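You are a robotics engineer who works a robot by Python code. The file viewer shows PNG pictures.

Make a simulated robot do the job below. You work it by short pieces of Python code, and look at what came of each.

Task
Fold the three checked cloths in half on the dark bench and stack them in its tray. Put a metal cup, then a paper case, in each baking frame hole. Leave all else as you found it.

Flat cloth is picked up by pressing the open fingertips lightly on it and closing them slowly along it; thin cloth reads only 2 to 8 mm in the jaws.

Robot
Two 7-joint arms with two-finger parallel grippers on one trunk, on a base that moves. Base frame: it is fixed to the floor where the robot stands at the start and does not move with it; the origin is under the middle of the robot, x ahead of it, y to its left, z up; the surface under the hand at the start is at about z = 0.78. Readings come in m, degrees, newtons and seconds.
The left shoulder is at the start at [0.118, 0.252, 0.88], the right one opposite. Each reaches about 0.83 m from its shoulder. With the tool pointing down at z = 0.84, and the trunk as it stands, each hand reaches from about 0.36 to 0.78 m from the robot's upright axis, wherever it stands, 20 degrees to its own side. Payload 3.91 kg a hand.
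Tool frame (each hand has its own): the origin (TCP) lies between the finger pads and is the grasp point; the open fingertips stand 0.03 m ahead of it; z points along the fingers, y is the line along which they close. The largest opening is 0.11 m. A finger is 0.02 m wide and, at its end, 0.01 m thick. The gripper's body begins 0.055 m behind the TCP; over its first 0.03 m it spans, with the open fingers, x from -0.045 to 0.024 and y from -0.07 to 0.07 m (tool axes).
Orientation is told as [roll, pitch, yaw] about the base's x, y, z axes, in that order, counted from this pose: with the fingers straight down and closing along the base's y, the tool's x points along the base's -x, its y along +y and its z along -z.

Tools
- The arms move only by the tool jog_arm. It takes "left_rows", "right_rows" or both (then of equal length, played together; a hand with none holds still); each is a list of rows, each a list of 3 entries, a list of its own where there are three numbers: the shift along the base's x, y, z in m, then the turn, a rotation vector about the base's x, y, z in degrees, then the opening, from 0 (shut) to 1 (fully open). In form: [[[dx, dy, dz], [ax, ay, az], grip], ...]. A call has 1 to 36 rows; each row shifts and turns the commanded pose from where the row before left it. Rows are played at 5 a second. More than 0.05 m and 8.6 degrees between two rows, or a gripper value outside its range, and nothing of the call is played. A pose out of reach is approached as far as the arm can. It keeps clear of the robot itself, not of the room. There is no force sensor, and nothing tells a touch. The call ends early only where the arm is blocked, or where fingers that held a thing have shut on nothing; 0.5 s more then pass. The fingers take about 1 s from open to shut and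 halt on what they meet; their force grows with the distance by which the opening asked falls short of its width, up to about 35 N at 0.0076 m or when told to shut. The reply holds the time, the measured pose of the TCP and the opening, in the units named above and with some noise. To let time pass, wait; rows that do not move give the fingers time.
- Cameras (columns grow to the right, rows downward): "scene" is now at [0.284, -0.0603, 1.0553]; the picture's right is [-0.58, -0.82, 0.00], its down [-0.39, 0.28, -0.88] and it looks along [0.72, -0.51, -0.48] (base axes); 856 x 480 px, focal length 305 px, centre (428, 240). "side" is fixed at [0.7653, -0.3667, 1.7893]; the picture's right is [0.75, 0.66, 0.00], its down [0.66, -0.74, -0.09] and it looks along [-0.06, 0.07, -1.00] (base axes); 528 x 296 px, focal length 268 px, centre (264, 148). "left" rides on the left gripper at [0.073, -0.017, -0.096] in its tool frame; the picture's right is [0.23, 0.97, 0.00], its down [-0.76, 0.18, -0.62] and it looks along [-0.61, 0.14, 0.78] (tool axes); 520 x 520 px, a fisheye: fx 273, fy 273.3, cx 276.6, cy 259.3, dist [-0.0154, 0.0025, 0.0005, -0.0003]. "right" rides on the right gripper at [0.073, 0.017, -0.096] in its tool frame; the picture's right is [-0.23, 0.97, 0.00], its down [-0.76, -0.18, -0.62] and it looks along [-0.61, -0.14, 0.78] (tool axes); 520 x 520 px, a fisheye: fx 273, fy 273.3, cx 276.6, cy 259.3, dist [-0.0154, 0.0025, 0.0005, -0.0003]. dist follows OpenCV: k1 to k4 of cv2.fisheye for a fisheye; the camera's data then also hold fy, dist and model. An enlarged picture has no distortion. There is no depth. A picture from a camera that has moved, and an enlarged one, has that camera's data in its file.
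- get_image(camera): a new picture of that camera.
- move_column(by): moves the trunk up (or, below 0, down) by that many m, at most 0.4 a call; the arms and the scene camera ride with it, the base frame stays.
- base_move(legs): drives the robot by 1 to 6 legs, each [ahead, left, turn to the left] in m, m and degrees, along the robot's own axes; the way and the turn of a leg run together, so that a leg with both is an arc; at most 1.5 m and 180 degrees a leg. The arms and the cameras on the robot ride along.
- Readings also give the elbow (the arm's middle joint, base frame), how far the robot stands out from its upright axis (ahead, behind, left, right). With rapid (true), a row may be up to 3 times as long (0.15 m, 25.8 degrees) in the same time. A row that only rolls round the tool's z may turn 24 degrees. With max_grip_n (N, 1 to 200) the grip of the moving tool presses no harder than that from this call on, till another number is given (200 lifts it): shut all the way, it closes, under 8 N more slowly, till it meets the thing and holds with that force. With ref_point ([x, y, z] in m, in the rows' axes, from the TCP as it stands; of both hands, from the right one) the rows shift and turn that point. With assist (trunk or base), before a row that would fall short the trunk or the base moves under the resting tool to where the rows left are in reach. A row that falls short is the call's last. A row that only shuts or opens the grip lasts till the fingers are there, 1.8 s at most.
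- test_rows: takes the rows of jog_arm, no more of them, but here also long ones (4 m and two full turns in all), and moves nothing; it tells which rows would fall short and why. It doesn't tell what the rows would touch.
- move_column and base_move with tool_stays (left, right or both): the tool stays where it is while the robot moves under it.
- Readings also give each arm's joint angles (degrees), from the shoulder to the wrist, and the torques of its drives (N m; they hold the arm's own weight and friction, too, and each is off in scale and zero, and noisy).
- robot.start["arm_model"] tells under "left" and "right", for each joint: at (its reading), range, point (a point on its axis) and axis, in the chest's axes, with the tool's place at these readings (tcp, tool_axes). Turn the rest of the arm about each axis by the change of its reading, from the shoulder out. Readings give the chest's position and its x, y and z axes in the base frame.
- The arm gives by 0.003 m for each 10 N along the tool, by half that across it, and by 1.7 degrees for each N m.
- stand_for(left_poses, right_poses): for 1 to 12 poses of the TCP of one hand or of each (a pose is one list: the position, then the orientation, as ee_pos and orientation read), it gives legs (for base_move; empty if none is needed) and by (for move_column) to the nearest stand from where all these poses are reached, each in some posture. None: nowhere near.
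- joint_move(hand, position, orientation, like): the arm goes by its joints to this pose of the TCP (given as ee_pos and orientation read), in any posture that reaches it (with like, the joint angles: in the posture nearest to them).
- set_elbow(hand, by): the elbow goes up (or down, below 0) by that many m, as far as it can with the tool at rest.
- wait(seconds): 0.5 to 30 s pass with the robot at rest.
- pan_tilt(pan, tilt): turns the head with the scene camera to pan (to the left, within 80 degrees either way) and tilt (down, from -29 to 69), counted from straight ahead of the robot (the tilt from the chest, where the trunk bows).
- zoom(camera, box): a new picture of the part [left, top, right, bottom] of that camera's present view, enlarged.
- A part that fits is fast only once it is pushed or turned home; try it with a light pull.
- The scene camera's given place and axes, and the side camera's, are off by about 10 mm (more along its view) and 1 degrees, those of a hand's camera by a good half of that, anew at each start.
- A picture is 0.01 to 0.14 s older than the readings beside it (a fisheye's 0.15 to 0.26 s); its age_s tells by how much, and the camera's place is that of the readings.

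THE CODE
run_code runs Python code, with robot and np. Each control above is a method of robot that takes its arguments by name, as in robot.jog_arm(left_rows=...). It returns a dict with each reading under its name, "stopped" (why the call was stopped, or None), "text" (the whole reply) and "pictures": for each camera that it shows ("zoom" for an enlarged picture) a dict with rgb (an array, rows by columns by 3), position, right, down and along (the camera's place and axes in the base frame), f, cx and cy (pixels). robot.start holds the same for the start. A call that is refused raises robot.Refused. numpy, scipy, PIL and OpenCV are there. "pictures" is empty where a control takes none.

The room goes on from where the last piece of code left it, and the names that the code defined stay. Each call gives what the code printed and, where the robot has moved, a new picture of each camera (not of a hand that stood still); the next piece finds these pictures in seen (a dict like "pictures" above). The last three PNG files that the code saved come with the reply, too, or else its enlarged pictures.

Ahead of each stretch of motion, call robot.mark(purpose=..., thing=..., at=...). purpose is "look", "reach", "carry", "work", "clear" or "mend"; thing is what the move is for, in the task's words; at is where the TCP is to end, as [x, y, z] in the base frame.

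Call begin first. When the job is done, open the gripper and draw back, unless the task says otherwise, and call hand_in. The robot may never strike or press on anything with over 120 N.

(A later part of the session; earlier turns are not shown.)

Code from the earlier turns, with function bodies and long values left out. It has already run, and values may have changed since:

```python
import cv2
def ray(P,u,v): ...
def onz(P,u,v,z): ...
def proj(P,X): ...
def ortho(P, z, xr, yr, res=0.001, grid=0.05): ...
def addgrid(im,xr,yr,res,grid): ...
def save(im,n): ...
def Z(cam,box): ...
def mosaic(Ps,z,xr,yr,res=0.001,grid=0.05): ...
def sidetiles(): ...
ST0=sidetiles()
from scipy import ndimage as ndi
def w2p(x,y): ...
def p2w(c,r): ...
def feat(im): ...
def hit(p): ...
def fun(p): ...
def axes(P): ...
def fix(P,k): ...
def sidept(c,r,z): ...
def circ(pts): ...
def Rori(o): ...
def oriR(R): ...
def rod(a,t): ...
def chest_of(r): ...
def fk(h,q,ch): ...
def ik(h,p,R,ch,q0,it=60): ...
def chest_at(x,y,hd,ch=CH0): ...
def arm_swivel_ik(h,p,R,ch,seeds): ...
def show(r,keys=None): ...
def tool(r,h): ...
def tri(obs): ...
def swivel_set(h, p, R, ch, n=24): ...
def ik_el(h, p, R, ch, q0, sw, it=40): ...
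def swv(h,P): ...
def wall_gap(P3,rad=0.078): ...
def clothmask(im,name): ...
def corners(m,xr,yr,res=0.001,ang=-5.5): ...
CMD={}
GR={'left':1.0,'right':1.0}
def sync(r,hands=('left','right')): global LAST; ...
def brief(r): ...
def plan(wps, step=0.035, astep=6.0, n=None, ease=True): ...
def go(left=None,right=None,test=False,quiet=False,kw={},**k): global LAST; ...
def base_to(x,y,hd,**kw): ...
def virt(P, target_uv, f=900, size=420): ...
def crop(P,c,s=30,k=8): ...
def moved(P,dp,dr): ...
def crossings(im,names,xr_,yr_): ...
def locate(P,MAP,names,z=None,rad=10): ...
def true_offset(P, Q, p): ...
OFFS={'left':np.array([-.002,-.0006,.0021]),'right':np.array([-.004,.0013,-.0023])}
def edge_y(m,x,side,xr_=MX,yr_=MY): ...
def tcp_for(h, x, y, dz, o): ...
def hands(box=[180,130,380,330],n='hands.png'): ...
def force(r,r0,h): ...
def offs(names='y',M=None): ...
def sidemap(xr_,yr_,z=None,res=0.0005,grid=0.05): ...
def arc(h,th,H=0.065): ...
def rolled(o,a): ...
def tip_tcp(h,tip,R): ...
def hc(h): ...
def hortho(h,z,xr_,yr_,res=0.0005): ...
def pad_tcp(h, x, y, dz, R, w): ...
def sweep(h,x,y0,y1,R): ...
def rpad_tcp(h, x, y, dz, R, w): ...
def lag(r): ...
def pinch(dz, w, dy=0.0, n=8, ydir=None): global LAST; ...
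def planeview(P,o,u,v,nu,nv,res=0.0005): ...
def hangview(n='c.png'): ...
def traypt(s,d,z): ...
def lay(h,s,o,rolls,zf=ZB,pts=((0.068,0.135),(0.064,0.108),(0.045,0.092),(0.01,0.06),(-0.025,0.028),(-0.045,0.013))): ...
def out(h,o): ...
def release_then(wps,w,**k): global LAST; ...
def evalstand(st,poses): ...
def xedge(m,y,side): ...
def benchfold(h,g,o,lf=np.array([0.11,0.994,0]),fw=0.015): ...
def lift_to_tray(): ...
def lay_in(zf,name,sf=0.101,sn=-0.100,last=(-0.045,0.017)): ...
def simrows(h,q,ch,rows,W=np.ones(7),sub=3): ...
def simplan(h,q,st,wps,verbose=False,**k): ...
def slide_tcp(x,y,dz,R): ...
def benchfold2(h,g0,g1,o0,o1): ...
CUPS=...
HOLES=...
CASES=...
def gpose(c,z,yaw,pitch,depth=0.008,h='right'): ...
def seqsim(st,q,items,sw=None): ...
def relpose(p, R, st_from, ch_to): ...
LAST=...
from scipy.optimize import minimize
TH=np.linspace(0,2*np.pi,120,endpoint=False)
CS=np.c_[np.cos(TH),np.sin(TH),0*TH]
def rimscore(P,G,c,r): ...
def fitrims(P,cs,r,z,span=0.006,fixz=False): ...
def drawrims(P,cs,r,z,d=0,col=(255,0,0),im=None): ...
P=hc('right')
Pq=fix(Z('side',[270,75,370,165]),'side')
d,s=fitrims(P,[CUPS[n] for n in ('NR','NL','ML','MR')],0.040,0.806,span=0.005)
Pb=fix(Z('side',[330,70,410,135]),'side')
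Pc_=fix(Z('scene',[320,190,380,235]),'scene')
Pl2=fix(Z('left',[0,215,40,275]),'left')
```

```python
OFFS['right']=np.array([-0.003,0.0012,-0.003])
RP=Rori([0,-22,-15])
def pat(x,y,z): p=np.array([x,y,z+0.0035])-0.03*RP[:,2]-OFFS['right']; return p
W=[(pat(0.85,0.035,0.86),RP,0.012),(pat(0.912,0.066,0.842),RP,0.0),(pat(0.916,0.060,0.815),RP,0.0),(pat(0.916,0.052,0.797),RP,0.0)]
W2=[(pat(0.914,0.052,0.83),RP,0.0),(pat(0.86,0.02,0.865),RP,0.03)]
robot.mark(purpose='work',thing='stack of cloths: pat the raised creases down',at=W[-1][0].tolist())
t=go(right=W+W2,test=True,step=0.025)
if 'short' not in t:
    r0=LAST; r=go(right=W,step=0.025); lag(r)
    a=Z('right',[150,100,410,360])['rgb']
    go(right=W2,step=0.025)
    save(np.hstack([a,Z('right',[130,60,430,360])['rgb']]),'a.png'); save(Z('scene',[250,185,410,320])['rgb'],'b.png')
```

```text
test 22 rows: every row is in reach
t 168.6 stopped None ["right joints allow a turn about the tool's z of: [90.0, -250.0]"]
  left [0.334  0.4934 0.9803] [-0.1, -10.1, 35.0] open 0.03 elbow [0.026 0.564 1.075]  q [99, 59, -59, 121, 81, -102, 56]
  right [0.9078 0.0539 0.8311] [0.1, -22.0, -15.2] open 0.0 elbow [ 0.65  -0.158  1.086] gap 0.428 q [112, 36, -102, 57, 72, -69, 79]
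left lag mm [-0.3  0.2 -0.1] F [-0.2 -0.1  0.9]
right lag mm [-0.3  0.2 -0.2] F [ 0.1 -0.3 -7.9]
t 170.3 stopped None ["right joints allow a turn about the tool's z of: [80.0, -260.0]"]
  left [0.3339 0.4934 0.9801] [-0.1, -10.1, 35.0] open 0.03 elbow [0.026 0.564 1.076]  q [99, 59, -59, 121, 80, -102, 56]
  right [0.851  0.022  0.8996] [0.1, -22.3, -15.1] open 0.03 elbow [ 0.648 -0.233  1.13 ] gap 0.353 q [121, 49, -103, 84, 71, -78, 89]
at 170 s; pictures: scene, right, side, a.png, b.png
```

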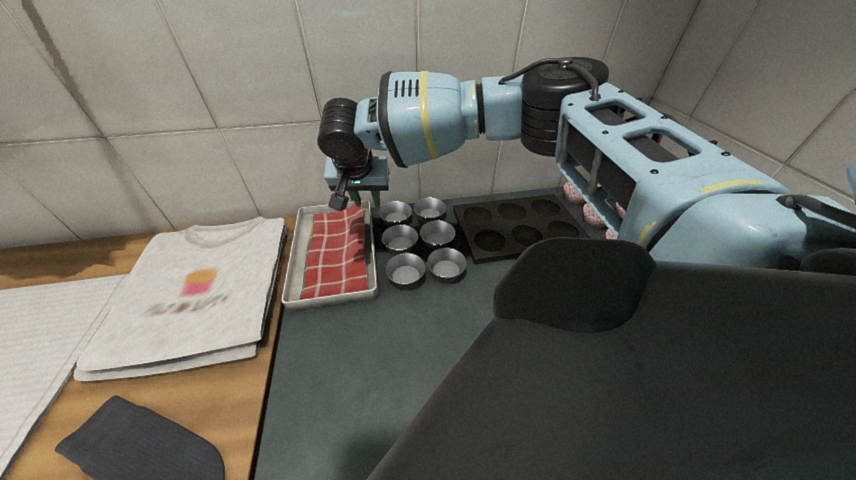

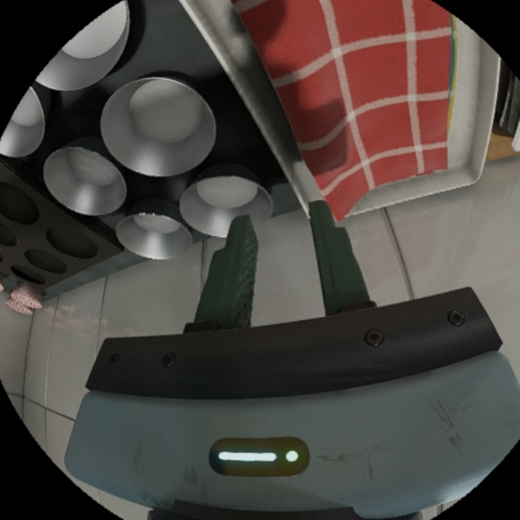

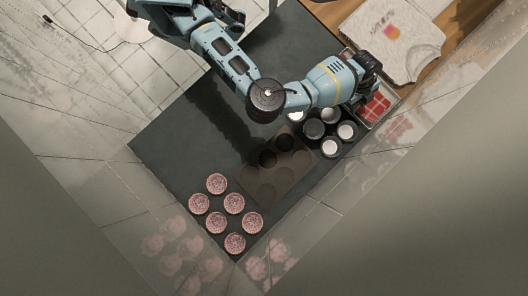

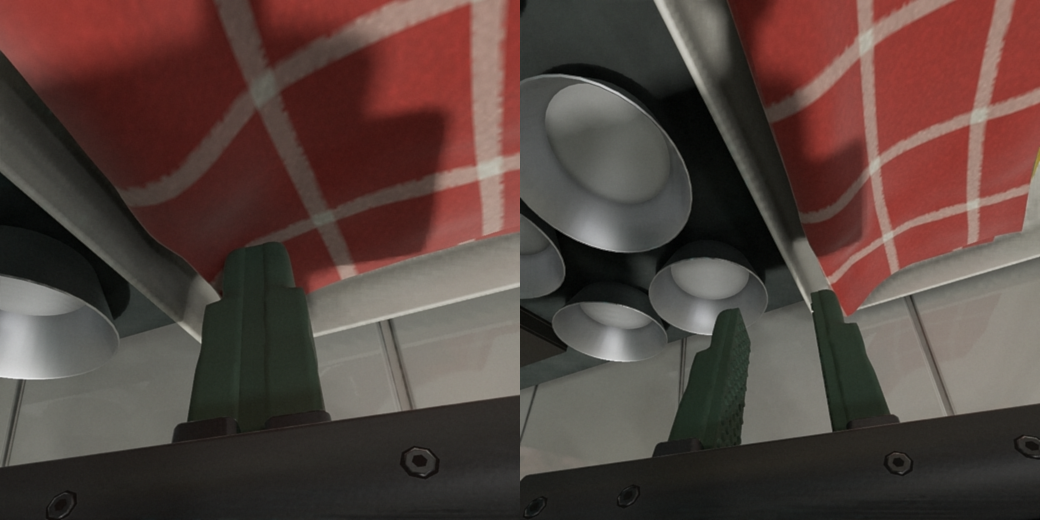

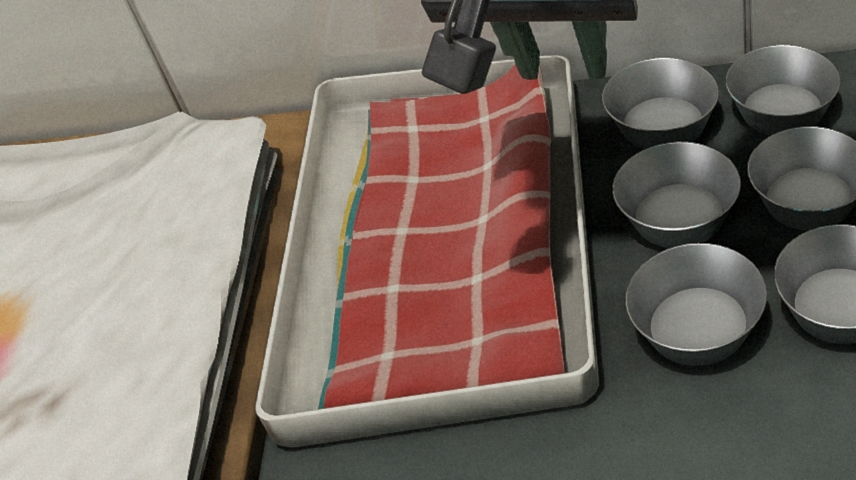

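```python
OFFS['right']=np.array([-0.0035,0.0012,-0.003]); ZC=0.8075
pH,RH=gpose(CUPS['ML'],ZC+0.032,-50,-28)
robot.mark(purpose='reach',thing='metal cup 1',at=gpose(CUPS['ML'],ZC,-50,-28)[0].tolist())
go(right=[(pH+[0.005,0.005,0.018],Rori([0,-27,-45]),0.088),(pH,RH,0.094)],step=0.025,astep=7)
P=hc('right'); d,s=fitrims(P,[CUPS['ML']],0.040,ZC,span=0.006); print((d*1000).round(1),round(s,2))
im=drawrims(P,CUPS.values(),0.04,ZC,d)
d2,s2=fitrims(P,[HOLES[k] for k in ('F1','N1')],0.0358,0.7965,span=0.006); print((d2*1000).round(1),round(s2,2))
save(cv2.resize(drawrims(P,HOLES.values(),0.0358,0.7965,d2,(0,255,0),im),None,fx=1.8,fy=1.8),'a.png')
Pq=fix(Z('side',[235,120,325,210]),'side')
for n in HOLES: dd,ss=fitrims(Pq,[HOLES[n]],0.036,0.796,0.003,True); print(n,(dd*1000).round(1),round(ss,2))
```

```text
t 172.2 stopped None ["right joints allow a turn about the tool's z of: [40.0, -300.0]"]
  left [0.3341 0.4934 0.9804] [0.0, -10.1, 35.0] open 0.03 elbow [0.026 0.564 1.075]  q [99, 59, -59, 121, 80, -102, 56]
  right [ 0.797  -0.0285  0.862 ] [0.0, -28.2, -50.2] open 0.0951 elbow [ 0.646 -0.242  1.113] gap 0.344 q [118, 50, -106, 93, 67, -92, 130]
[ 4.1 -0.5  3.2] 0.97
[ 2.  -4.5  1.1] 0.5
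F1 [0.4 1.3 0. ] 0.47
F2 [ 0.3  1.3 -0. ] 0.46
F3 [-1.5  0.1  0. ] 0.45
N1 [-0.1  0.3  0. ] 0.96
N2 [ 0.7  0.1 -0. ] 0.77
N3 [-1.1 -0.8  0. ] 0.45
at 172 s; pictures: scene, right, side, a.png
```

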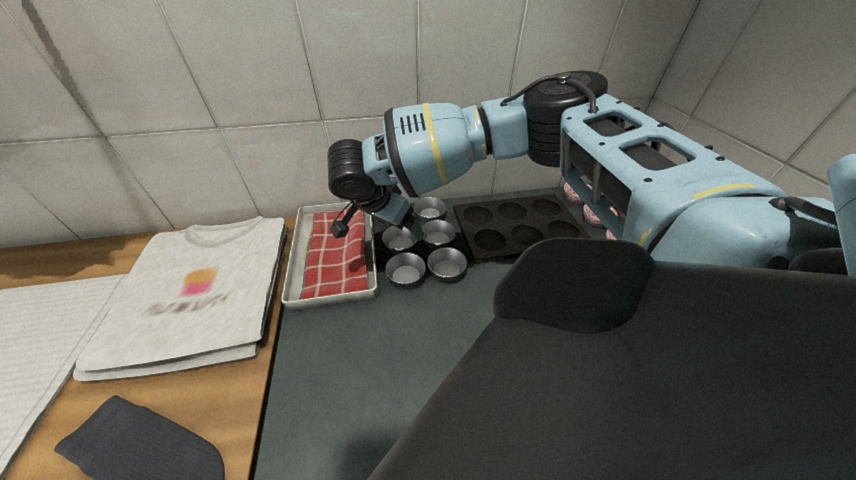

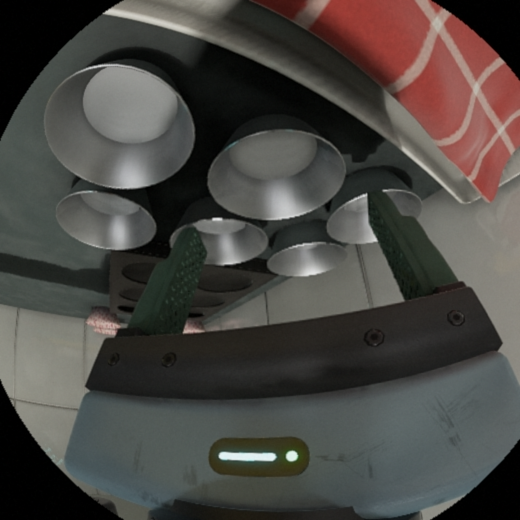

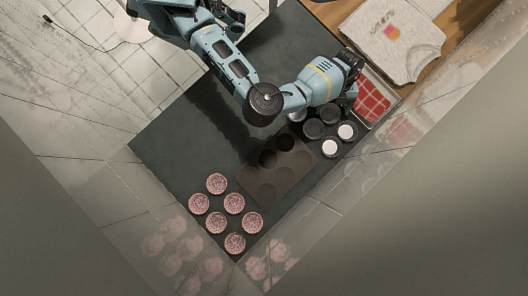

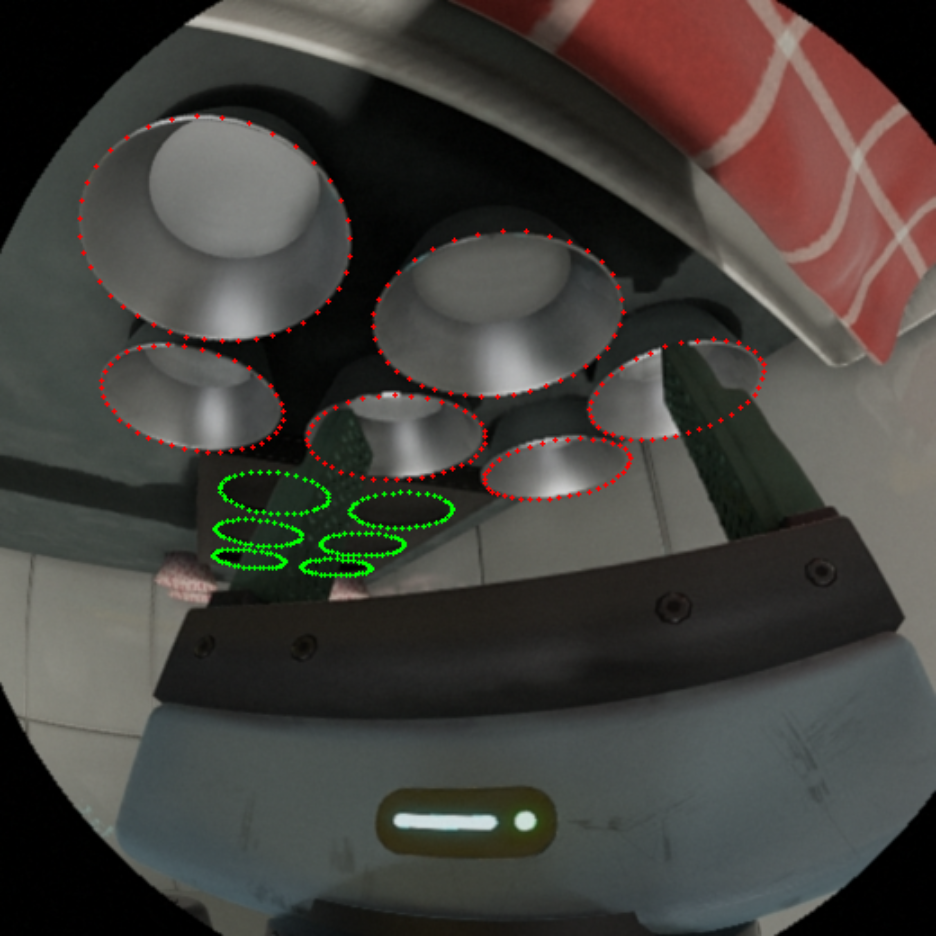

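```python
def shut(f,h='right'):
    global LAST
    r=robot.jog_arm(**{h+'_rows':[[[0,0,0],[0,0,0],0.0]]},max_grip_n=f); LAST=r; GR[h]=0
    print('grip',r[h+'_opening'],'t',r['clock'],r['stopped']); return r
def inhand(r_,z0=0.0):
    # centre of the held rim against the nominal grasp point, in base axes
    p,R=tool(LAST,'right'); c=p+0.022*R[:,2]; P=hc('right')
    d,s=fitrims(P,[c[:2]],r_,c[2]+z0,span=0.0045); print('in hand mm',(d*1000).round(1),round(s,2)); return P,c,d
OFFS['right']=np.array([-0.004,0.0007,-0.003])
pG,RG=gpose(CUPS['ML'],ZC,-50,-28)
go(right=[(pG,RG,0.094)],step=0.015,quiet=True); r=shut(4)
P,c_,d=inhand(0.04); a=drawrims(P,[c_[:2]],0.04,c_[2],d)
if 0.072<r['right_opening']<0.085:
    pP,_=gpose(HOLES['F3'],ZC+0.002,-50,-28)
    robot.mark(purpose='carry',thing='metal cup 1 to a frame hole',at=pP.tolist())
    W=[(pG+[0,0,0.03],RG,0),(pG+[0.002,-0.04,0.05],RG,0),(pP+[0,0.04,0.045],RG,0),(pP+[0,0,0.024],RG,0)]
    t=go(right=W,test=True,step=0.04)
    if 'short' not in t:
        go(right=W,step=0.04)
        P,c_,d=inhand(0.04)
        d2,s2=fitrims(P,[HOLES[k] for k in ('F2','N3','N2')],0.0358,0.7965,span=0.006); print('holes',(d2*1000).round(1),round(s2,2))
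        im=drawrims(P,HOLES.values(),0.0358,0.7965,d2,(0,255,0),drawrims(P,[c_[:2]],0.04,c_[2],d))
        save(np.hstack([a,im]),'a.png'); save(Z('right',[130,60,430,360])['rgb'],'b.png')
```

```text
grip 0.0771 t 174.8 None
in hand mm [ 0.7 -1.3 -1.4] 0.96
test 14 rows: every row is in reach
t 178.0 stopped None ["right joints allow a turn about the tool's z of: [80.0, -260.0]"]
  left [0.3339 0.4932 0.9804] [-0.1, -10.1, 35.0] open 0.03 elbow [0.027 0.564 1.072]  q [99, 59, -58, 121, 80, -103, 56]
  right [ 0.8188 -0.4088  0.8565] [0.1, -28.1, -50.1] open 0.0771 elbow [ 0.492 -0.465  1.11 ] gap 0.109 q [122, 98, -110, 94, 59, -72, 90]
in hand mm [ 1.  -1.8 -1.9] 0.72
holes [ 4.6 -4.6  3.2] 0.56
at 178 s; pictures: scene, right, side, a.png, b.png
```

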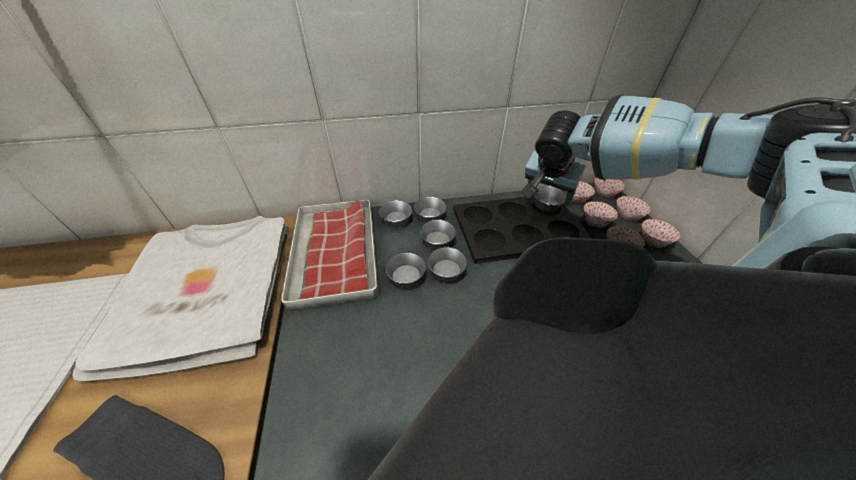

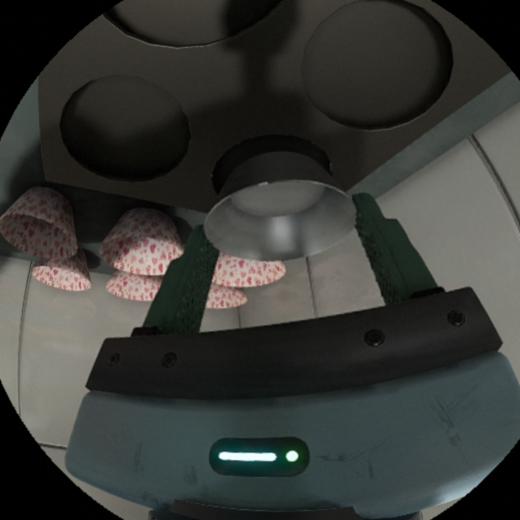

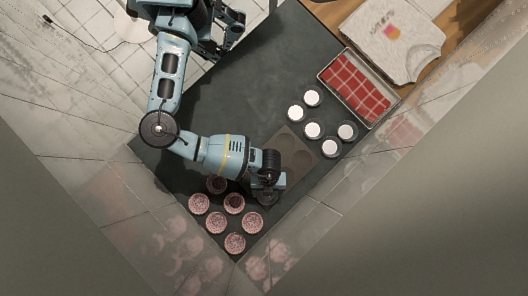

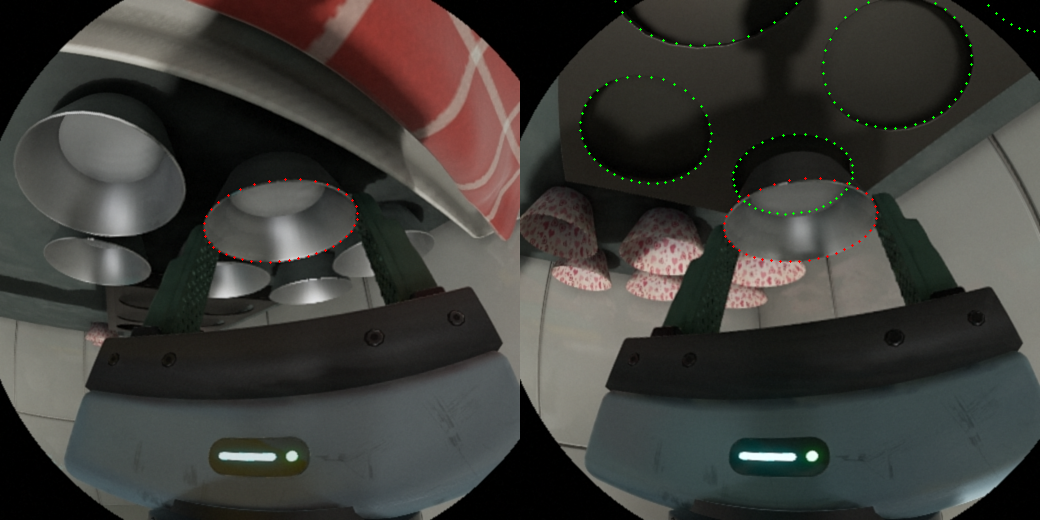

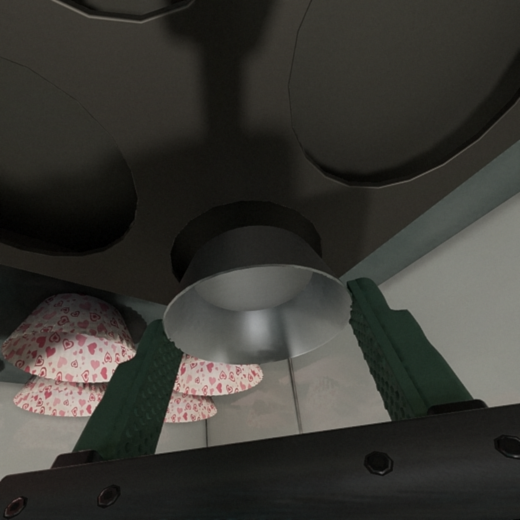

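```python
def hole_tcp(n,dh,di,z):
    R=Rori([0,-28,-50]); return np.array([HOLES[n][0]+dh[0]-di[0],HOLES[n][1]+dh[1]-di[1],z])-0.022*R[:,2]
DH=d2.copy(); DI=d.copy()
pP=hole_tcp('F3',DH,DI,0.8142-DI[2]); r0=LAST
r=go(right=[(pP+[0,0,0.012],RG,0),(pP,RG,0)],step=0.012); 
a=Z('right',[150,100,410,360])['rgb']
pN,_=gpose(CUPS['MR'],ZC,-50,-28)
robot.mark(purpose='clear',thing='metal cup 1',at=(pP+[0,0,0.04]).tolist())
r=robot.jog_arm(right_rows=[[[0,0,0],[0,0,0],0.093/0.11]]); LAST=r; GR['right']=0.093/0.11
P=hc('right'); dd,s=fitrims(P,[HOLES['F3']],0.04,0.8095,span=0.0075); print('seated cup',(dd*1000).round(1),round(s,2))
b=Z('right',[150,100,410,360])['rgb']
robot.mark(purpose='reach',thing='metal cup 2',at=pN.tolist())
go(right=[(pP+[0,0,0.022],RG,0.093),(pP+[-0.003,0.04,0.042],RG,0.094),(pN+[0,-0.04,0.045],RG,0.094),(pN+[0,0,0.028],RG,0.094)],step=0.04)
P=hc('right'); d,s=fitrims(P,[CUPS['MR']],0.040,ZC,span=0.006); print('cup',(d*1000).round(1),round(s,2))
save(np.hstack([a,b]),'a.png'); save(Z('scene',[430,175,620,275])['rgb'],'b.png'); save(sidemap((0.66,0.92),(-0.48,-0.15),z=0.808),'c.png')
```

```text
t 179.0 stopped None ["right joints allow a turn about the tool's z of: [80.0, -260.0]"]
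  left [0.3341 0.4933 0.9804] [0.0, -10.1, 35.0] open 0.03 elbow [0.027 0.564 1.072]  q [99, 59, -58, 121, 80, -103, 56]
  right [ 0.8184 -0.4104  0.836 ] [0.1, -28.1, -50.2] open 0.0771 elbow [ 0.497 -0.462  1.11 ] gap 0.113 q [120, 97, -112, 93, 59, -68, 92]
seated cup [ 4.  -3.3  3.6] 0.89
t 182.2 stopped None ["right joints allow a turn about the tool's z of: [40.0, -300.0]"]
  left [0.334  0.4932 0.9805] [0.0, -10.1, 35.0] open 0.03 elbow [0.027 0.564 1.072]  q [99, 59, -58, 121, 80, -103, 56]
  right [ 0.7911 -0.113   0.858 ] [-0.2, -28.1, -50.1] open 0.093 elbow [ 0.622 -0.318  1.113] gap 0.266 q [118, 64, -107, 102, 63, -90, 127]
cup [4.8 0.5 2.4] 0.97
at 182 s; pictures: scene, right, side, a.png, b.png, c.png
```

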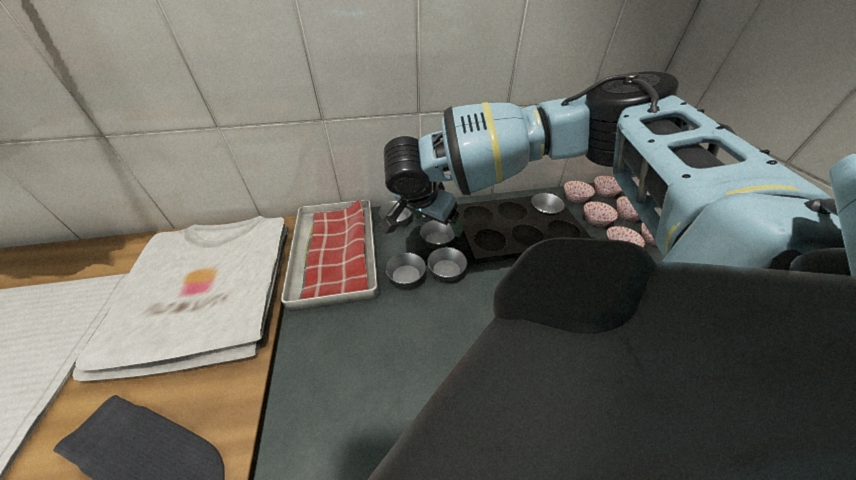

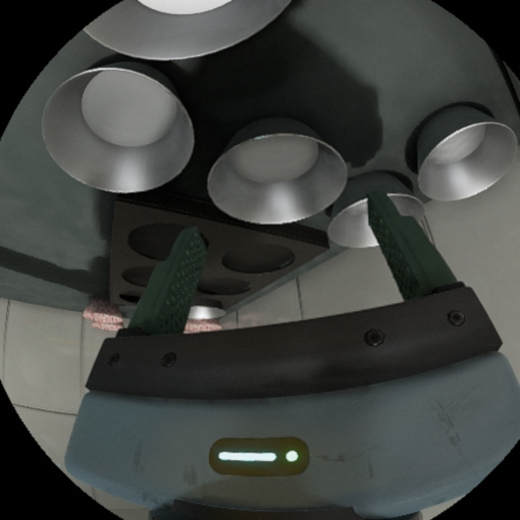

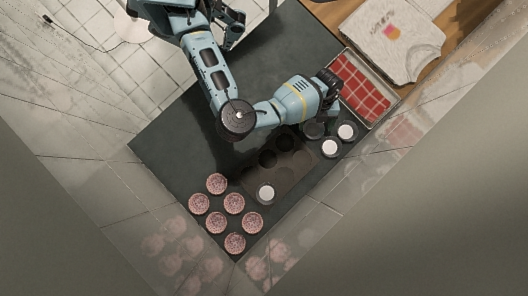

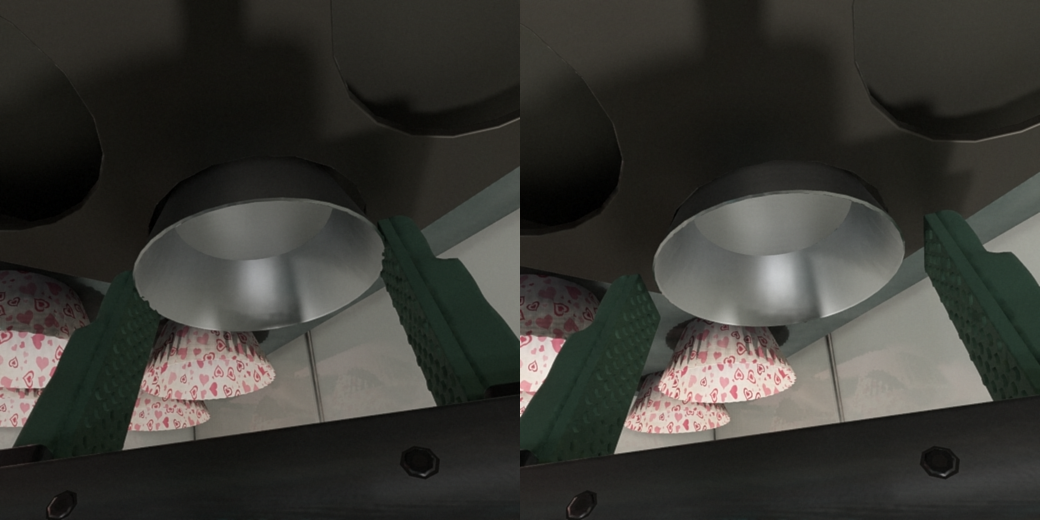

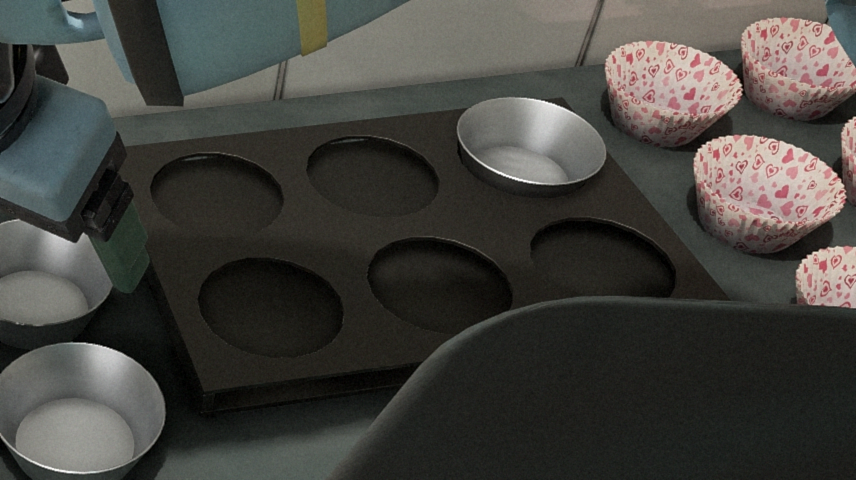

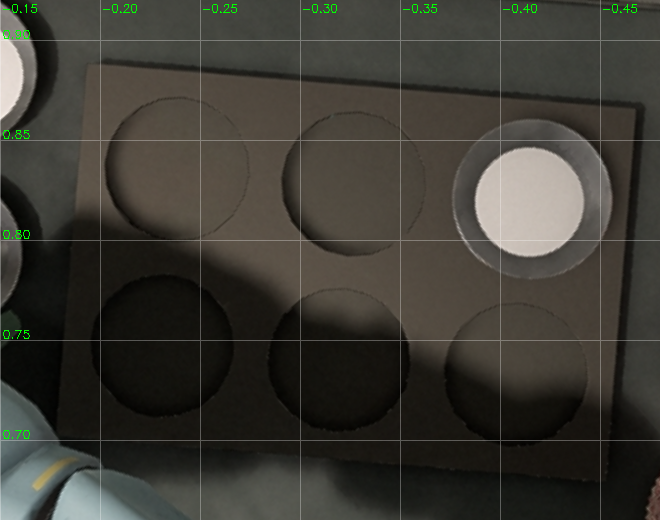

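```python
def opengrip(w,h='right'):
    global LAST
    r=robot.jog_arm(**{h+'_rows':[[[0,0,0],[0,0,0],w/0.11]]}); LAST=r; GR[h]=w/0.11; return r
def safe_go(W,mingap=0.035,**k):
    q2,info=simplan('right',LAST['right_joint angles'],chest_of(LAST),W)
    rows,_=plan({'right':W},**k); t=robot.test_rows(**rows)['text']
    if 'short' in t or float(info.split()[1])<mingap: raise RuntimeError(info+' | '+t)
    r=go(right=W,quiet=True,**k)
    print('  at',np.round(r['right_ee_pos'],4),'open',r['right_opening'],'gap %.3f'%wall_gap(r['right_elbow']),'q',np.round(r['right_joint angles']).astype(int).tolist(),r['stopped'])
    if r['stopped']: raise RuntimeError(r['text'])
    return r
def hole_off(n): return np.array([0.0043,np.interp(HOLES[n][1],[-0.41,-0.23],[-0.004,-0.0022]),0.0032])
def cup_cycle(cn,hn,k,yaw=-50,w=0.094,first=False):
    R=Rori([0,-28,yaw]); pG=np.array([*CUPS[cn],ZC])+[0.0042,0.0002,0.0015]-0.022*R[:,2]
    robot.mark(purpose='reach',thing='metal cup %d'%k,at=pG.tolist())
    if first: W=[(pG,R,w)]
    else:
        c=CMD['right'][0]; u=(pG-c)*[1,1,0]; u/=np.linalg.norm(u)
        W=[(c+[0,0,0.02],None,None),(c+0.03*u+[0,0,0.038],None,w),(pG-0.025*u+[0,0,0.042],R,w),(pG+[0,0,0.02],R,w),(pG,R,w)]
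    safe_go(W,step=0.015 if first else 0.034); r=shut(4)
    P,c_,di=inhand(0.04); pics=[drawrims(P,[c_[:2]],0.04,c_[2],di)]
    if not 0.073<r['right_opening']<0.083: raise RuntimeError('bad grip')
    R2=Rori([0,-28,-50]); dh=hole_off(hn); pP=np.array([HOLES[hn][0]+dh[0]-di[0],HOLES[hn][1]+dh[1]-di[1],0.8148-di[2]])-0.022*R2[:,2]
    u=(pP-pG)*[1,1,0]; u/=np.linalg.norm(u)
    robot.mark(purpose='carry',thing='metal cup %d into a frame hole'%k,at=pP.tolist())
    safe_go([(pG+[0,0,0.028],R,0),(pG+0.025*u+[0,0,0.048],R,0),(pP-0.025*u+[0,0,0.044],R2,0),(pP+[0,0,0.022],R2,0),(pP,R2,0)],step=0.032)
    robot.mark(purpose='clear',thing='metal cup %d'%k,at=(pP+[0,0,0.04]).tolist())
    opengrip(0.093)
    P=hc('right'); dd,s=fitrims(P,[HOLES[hn]],0.04,0.8095,span=0.0075); print('seated',cn,hn,(dd*1000).round(1),round(s,2))
    pics.append(drawrims(P,[HOLES[hn]],0.04,0.8095,dd)); return np.hstack(pics)
a=cup_cycle('MR','N3',2,first=True)
b=cup_cycle('FR','F2',3,yaw=-49,w=0.091)
save(np.vstack([a,b]),'a.png'); save(sidemap((0.66,0.96),(-0.48,0.02),z=0.808),'c.png')
```

```text
at [ 0.791  -0.1124  0.8291] open 0.093 gap 0.275 q [118, 63, -110, 101, 63, -86, 129] None
grip 0.0769 t 185.1 None
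in hand mm [ 1.7 -2.4 -0.4] 0.94
  at [ 0.7284 -0.4021  0.8348] open 0.0769 gap 0.075 q [122, 110, -114, 113, 51, -74, 99] None
seated MR N3 [ 4.5 -3.4  3.3] 0.97
  at [ 0.8833 -0.12    0.8285] open 0.0899 gap 0.312 q [116, 56, -109, 77, 66, -79, 113] None
grip 0.0769 t 194.1 None
in hand mm [ 1.8 -2.2  0.6] 0.83
  at [ 0.8248 -0.32    0.8335] open 0.0769 gap 0.148 q [117, 88, -110, 97, 58, -74, 104] None
seated FR F2 [ 3.7 -2.4  4.3] 0.93
at 197 s; pictures: scene, right, side, a.png, c.png
```

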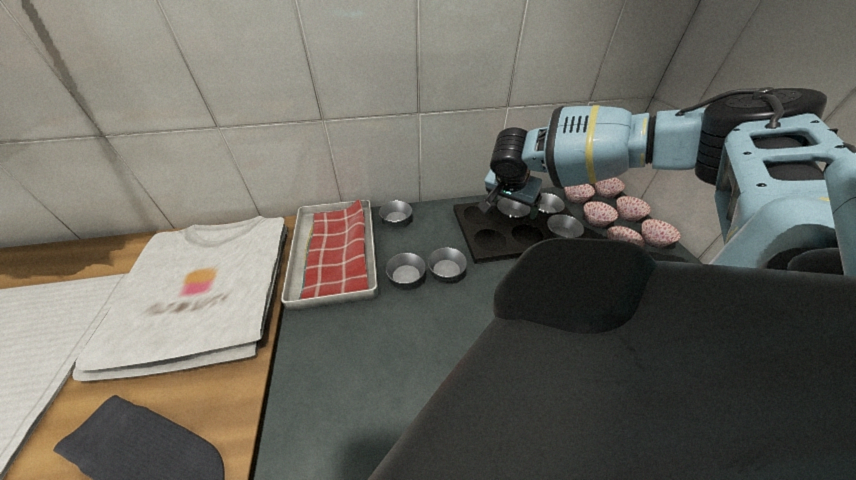

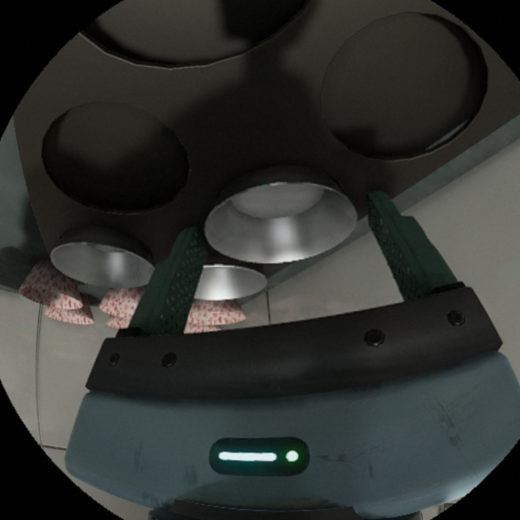

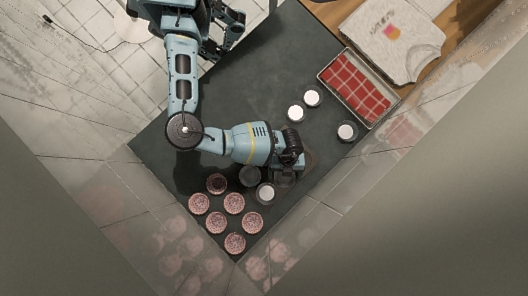

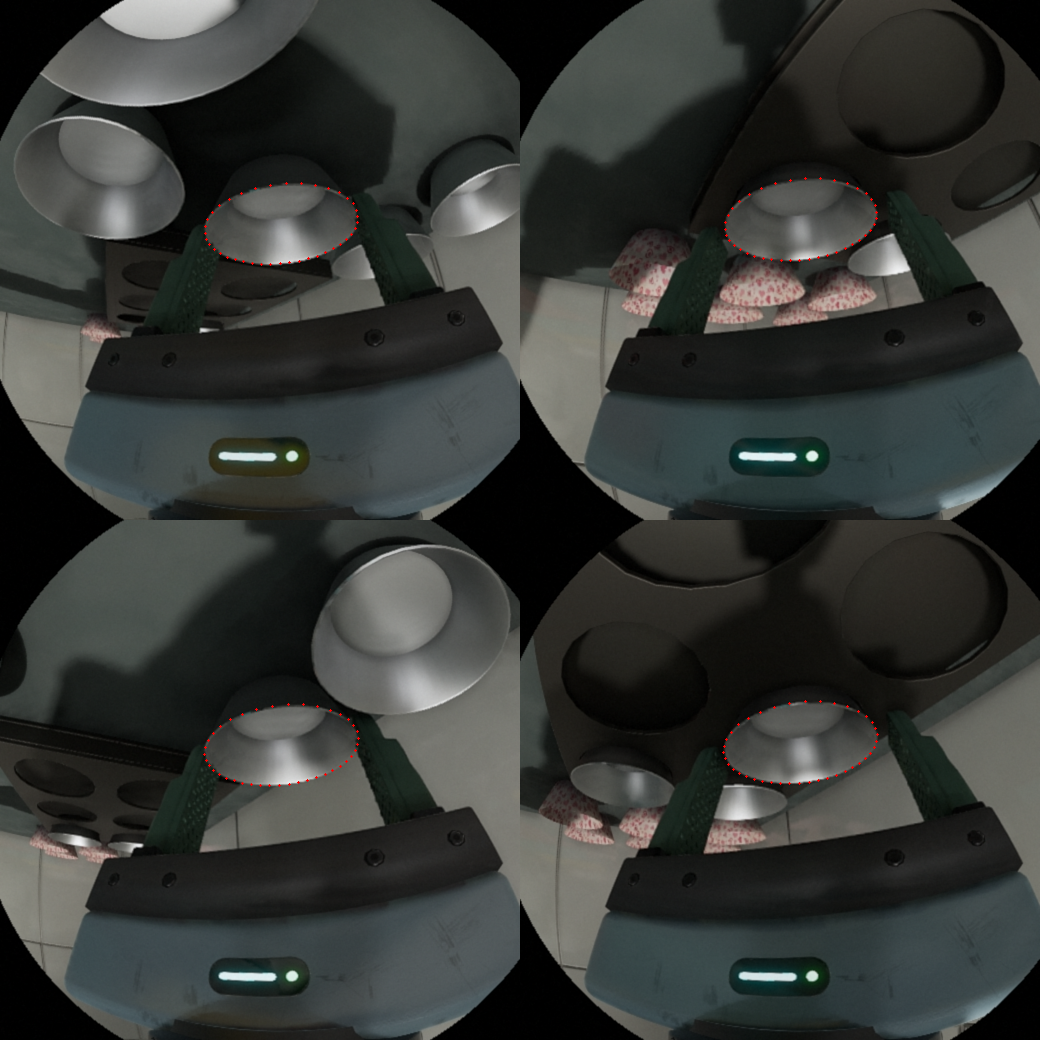

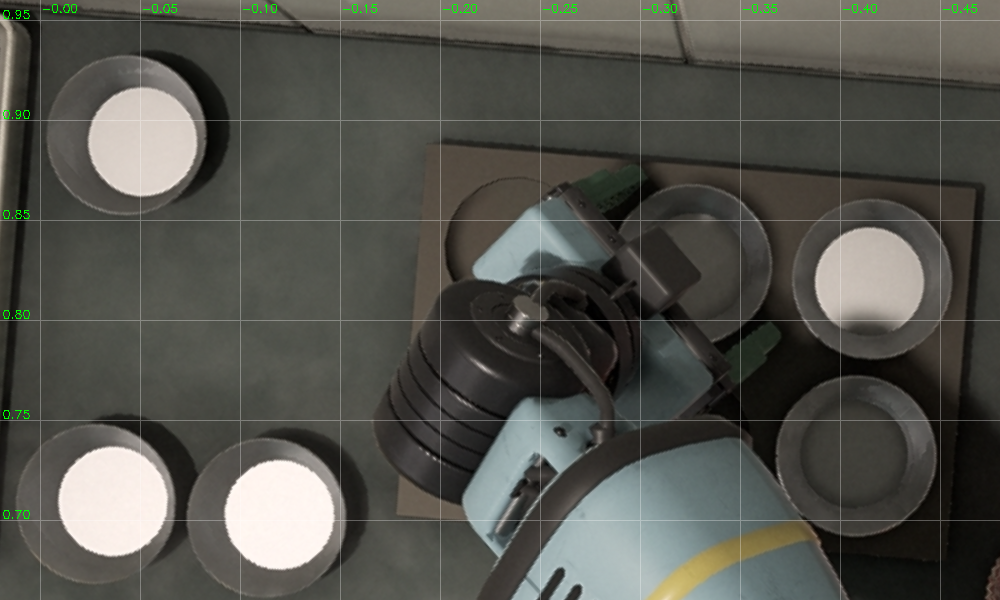

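```python
a=cup_cycle('NR','N2',4)
b=cup_cycle('FL','F1',5,yaw=-44,w=0.092)
c=cup_cycle('NL','N1',6)
save(np.vstack([a,b,c])[::1],'a.png')
```

```text
at [ 0.6989 -0.1039  0.8285] open 0.0928 gap 0.261 q [116, 65, -111, 119, 60, -93, 144] None
grip 0.0769 t 202.1 None
in hand mm [ 1.8 -2.8  0.2] 0.89
  at [ 0.7353 -0.3109  0.8338] open 0.0769 gap 0.110 q [121, 98, -115, 118, 52, -80, 113] None
seated NR N2 [ 3.6 -1.6  4. ] 0.98
  at [ 0.8898 -0.0348  0.828 ] open 0.0928 gap 0.379 q [114, 44, -107, 69, 67, -79, 111] None
grip 0.0783 t 209.9 None
in hand mm [ 1.6 -1.6  1.3] 0.81
  at [ 0.8328 -0.2297  0.8325] open 0.0783 gap 0.203 q [118, 76, -111, 96, 60, -78, 113] None
seated FL F1 [ 3.9 -2.1  4.4] 0.94
  at [ 0.706  -0.0195  0.8282] open 0.0932 gap 0.346 q [116, 50, -110, 109, 66, -94, 148] None
grip 0.0769 t 217.6 None
in hand mm [ 1.1 -1.5  0.9] 0.82
  at [ 0.7436 -0.2215  0.8327] open 0.0771 gap 0.168 q [117, 84, -111, 117, 55, -86, 125] None
seated NL N1 [ 3.3 -1.1  4.3] 0.98
at 221 s; pictures: scene, right, side, a.png
```

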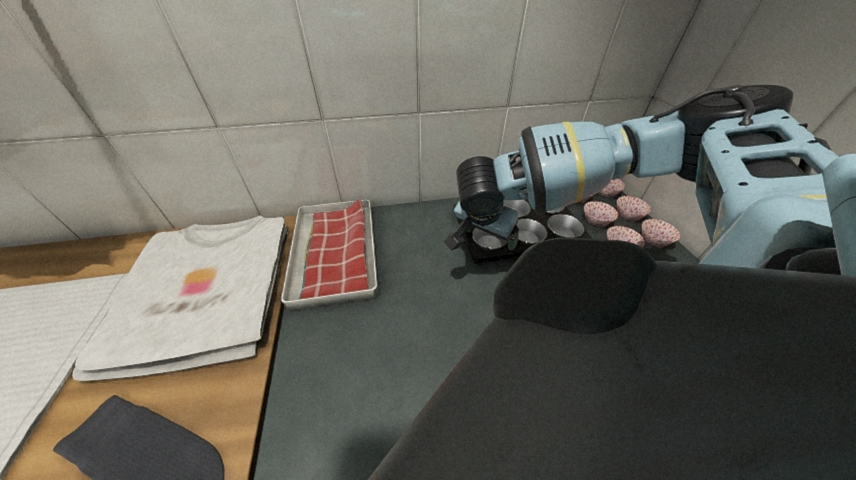

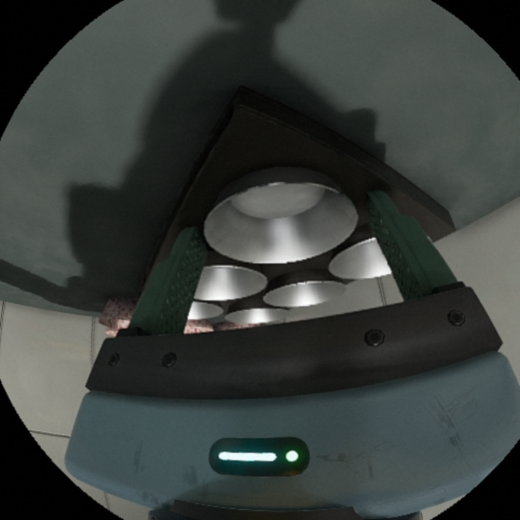

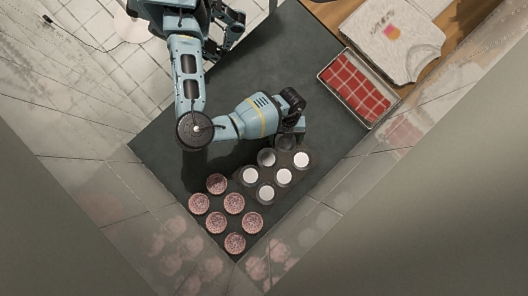

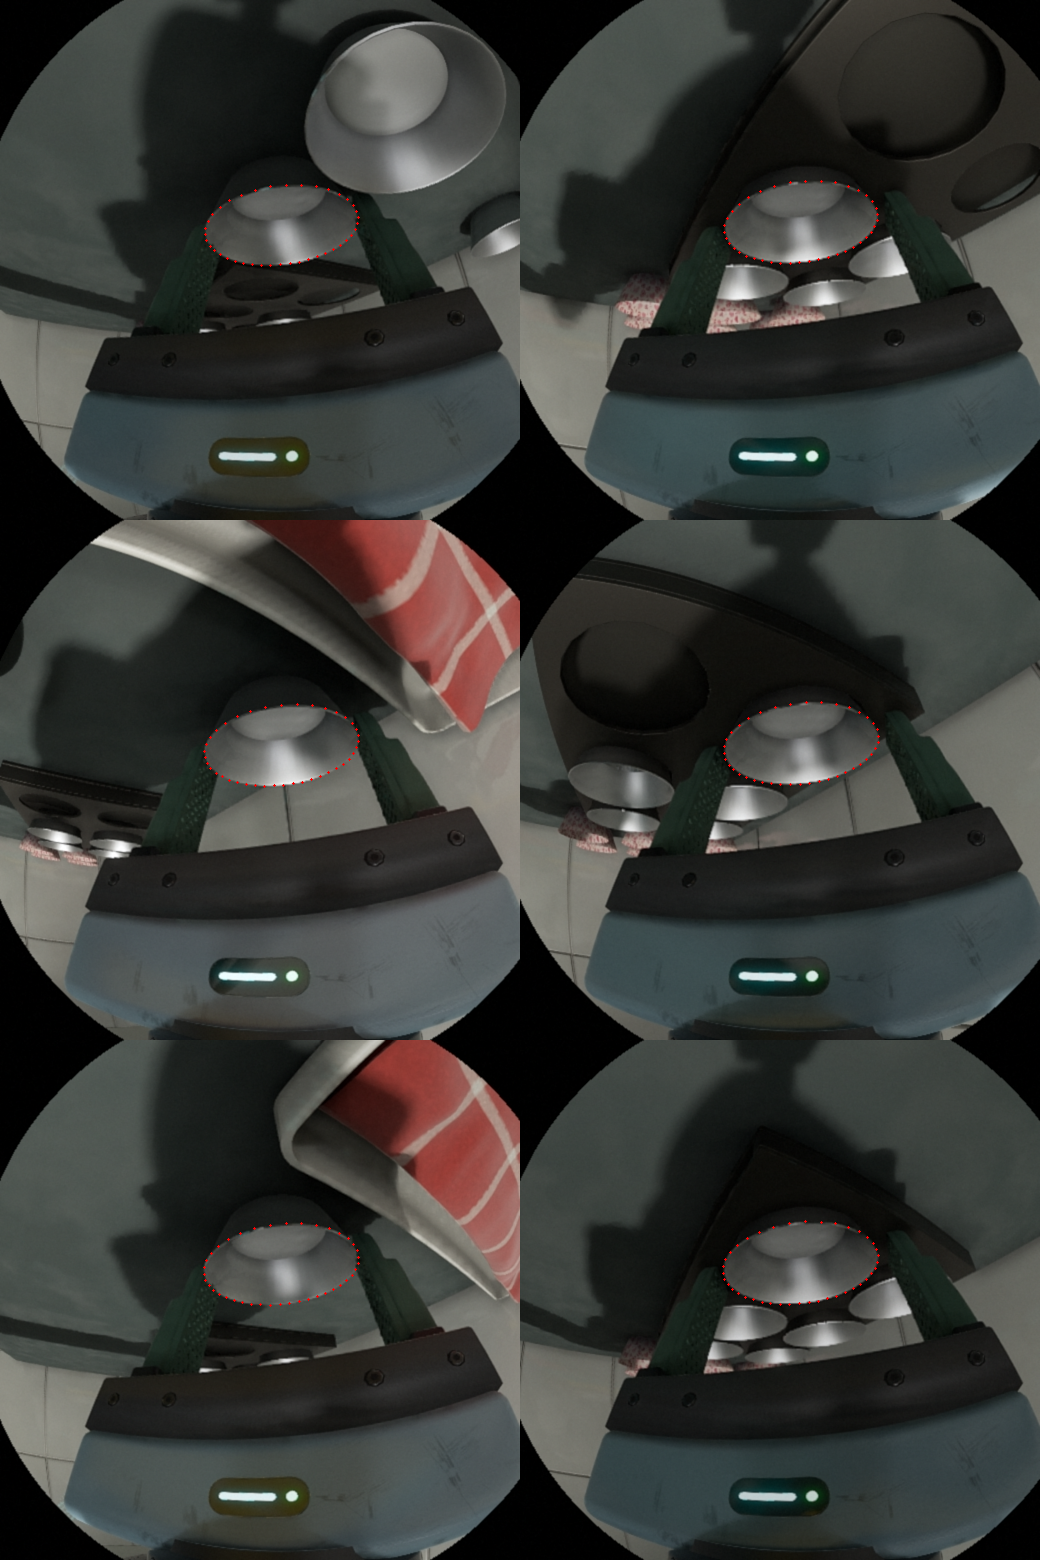

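```python
SEAT={'F3':(4.0,-3.3,3.6),'N3':(4.5,-3.4,3.3),'F2':(3.7,-2.4,4.3),'N2':(3.6,-1.6,4.0),'F1':(3.9,-2.1,4.4),'N1':(3.3,-1.1,4.3)}
Pq=fix(Z('side',[180,168,275,260]),'side')
for n in CASES:
    o=[(r_,)+fitrims(Pq,[CASES[n]],r_,0.812,0.003,True) for r_ in (0.037,0.0378,0.0386)]; b_=max(o,key=lambda x:x[2]); print(n,b_[0],(b_[1]*1000).round(1),round(b_[2],2))
ZP=0.812; RK=Rori([0,-30,-50])
def case_tcp(n,d,R=RK,depth=0.0075): return np.array([*CASES[n],ZP])+d-(0.03-depth)*R[:,2]
pG=case_tcp('NL',np.array([0.004,-0.003,0.003]))
robot.mark(purpose='reach',thing='paper case 1',at=pG.tolist())
c=CMD['right'][0]; u=(pG-c)*[1,1,0]; u/=np.linalg.norm(u)
safe_go([(c+[0,0,0.02],None,None),(c+0.03*u+[0,0,0.04],None,0.092),(pG-0.025*u+[0,0,0.042],RK,0.092),(pG+[0,0,0.028],RK,0.092)],step=0.034)
P=hc('right')
for r_ in (0.037,0.038):
    d,s=fitrims(P,[CASES['NL']],r_,ZP,span=0.0075); print(r_,(d*1000).round(1),round(s,2))
Pz=fix(Z('right',[170,90,390,310]),'right')
d,s=fitrims(Pz,[CASES['NL']],0.038,ZP,span=0.0075); print('zoom',(d*1000).round(1),round(s,2))
save(np.hstack([drawrims(P,CASES.values(),0.038,ZP,d,(0,255,0)),drawrims(Pz,CASES.values(),0.038,ZP,d,(0,255,0))]),'a.png')
print(LAST['stands out'])
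```

```text
FL 0.0378 [-0.6  0.9  0. ] 0.99
FR 0.0378 [-0.6  1.3  0. ] 0.99
ML 0.0378 [0. 1. 0.] 0.99
MR 0.0378 [-0.5  1.   0. ] 0.99
NL 0.0378 [-0.2  0.9  0. ] 1.0
NR 0.0378 [-0.3  1.   0. ] 0.99
  at [ 0.6573 -0.5052  0.8626] open 0.093 gap 0.046 q [120, 132, -108, 117, 51, -69, 81] None
0.037 [ 1.9 -3.8  2.2] 0.73
0.038 [ 2.2 -4.2  0.7] 0.73
zoom [ 5.5 -7.4 -1.2] 0.62
[0.5, 0.3, 0.6, 0.74]
at 224 s; pictures: scene, right, side, a.png
```

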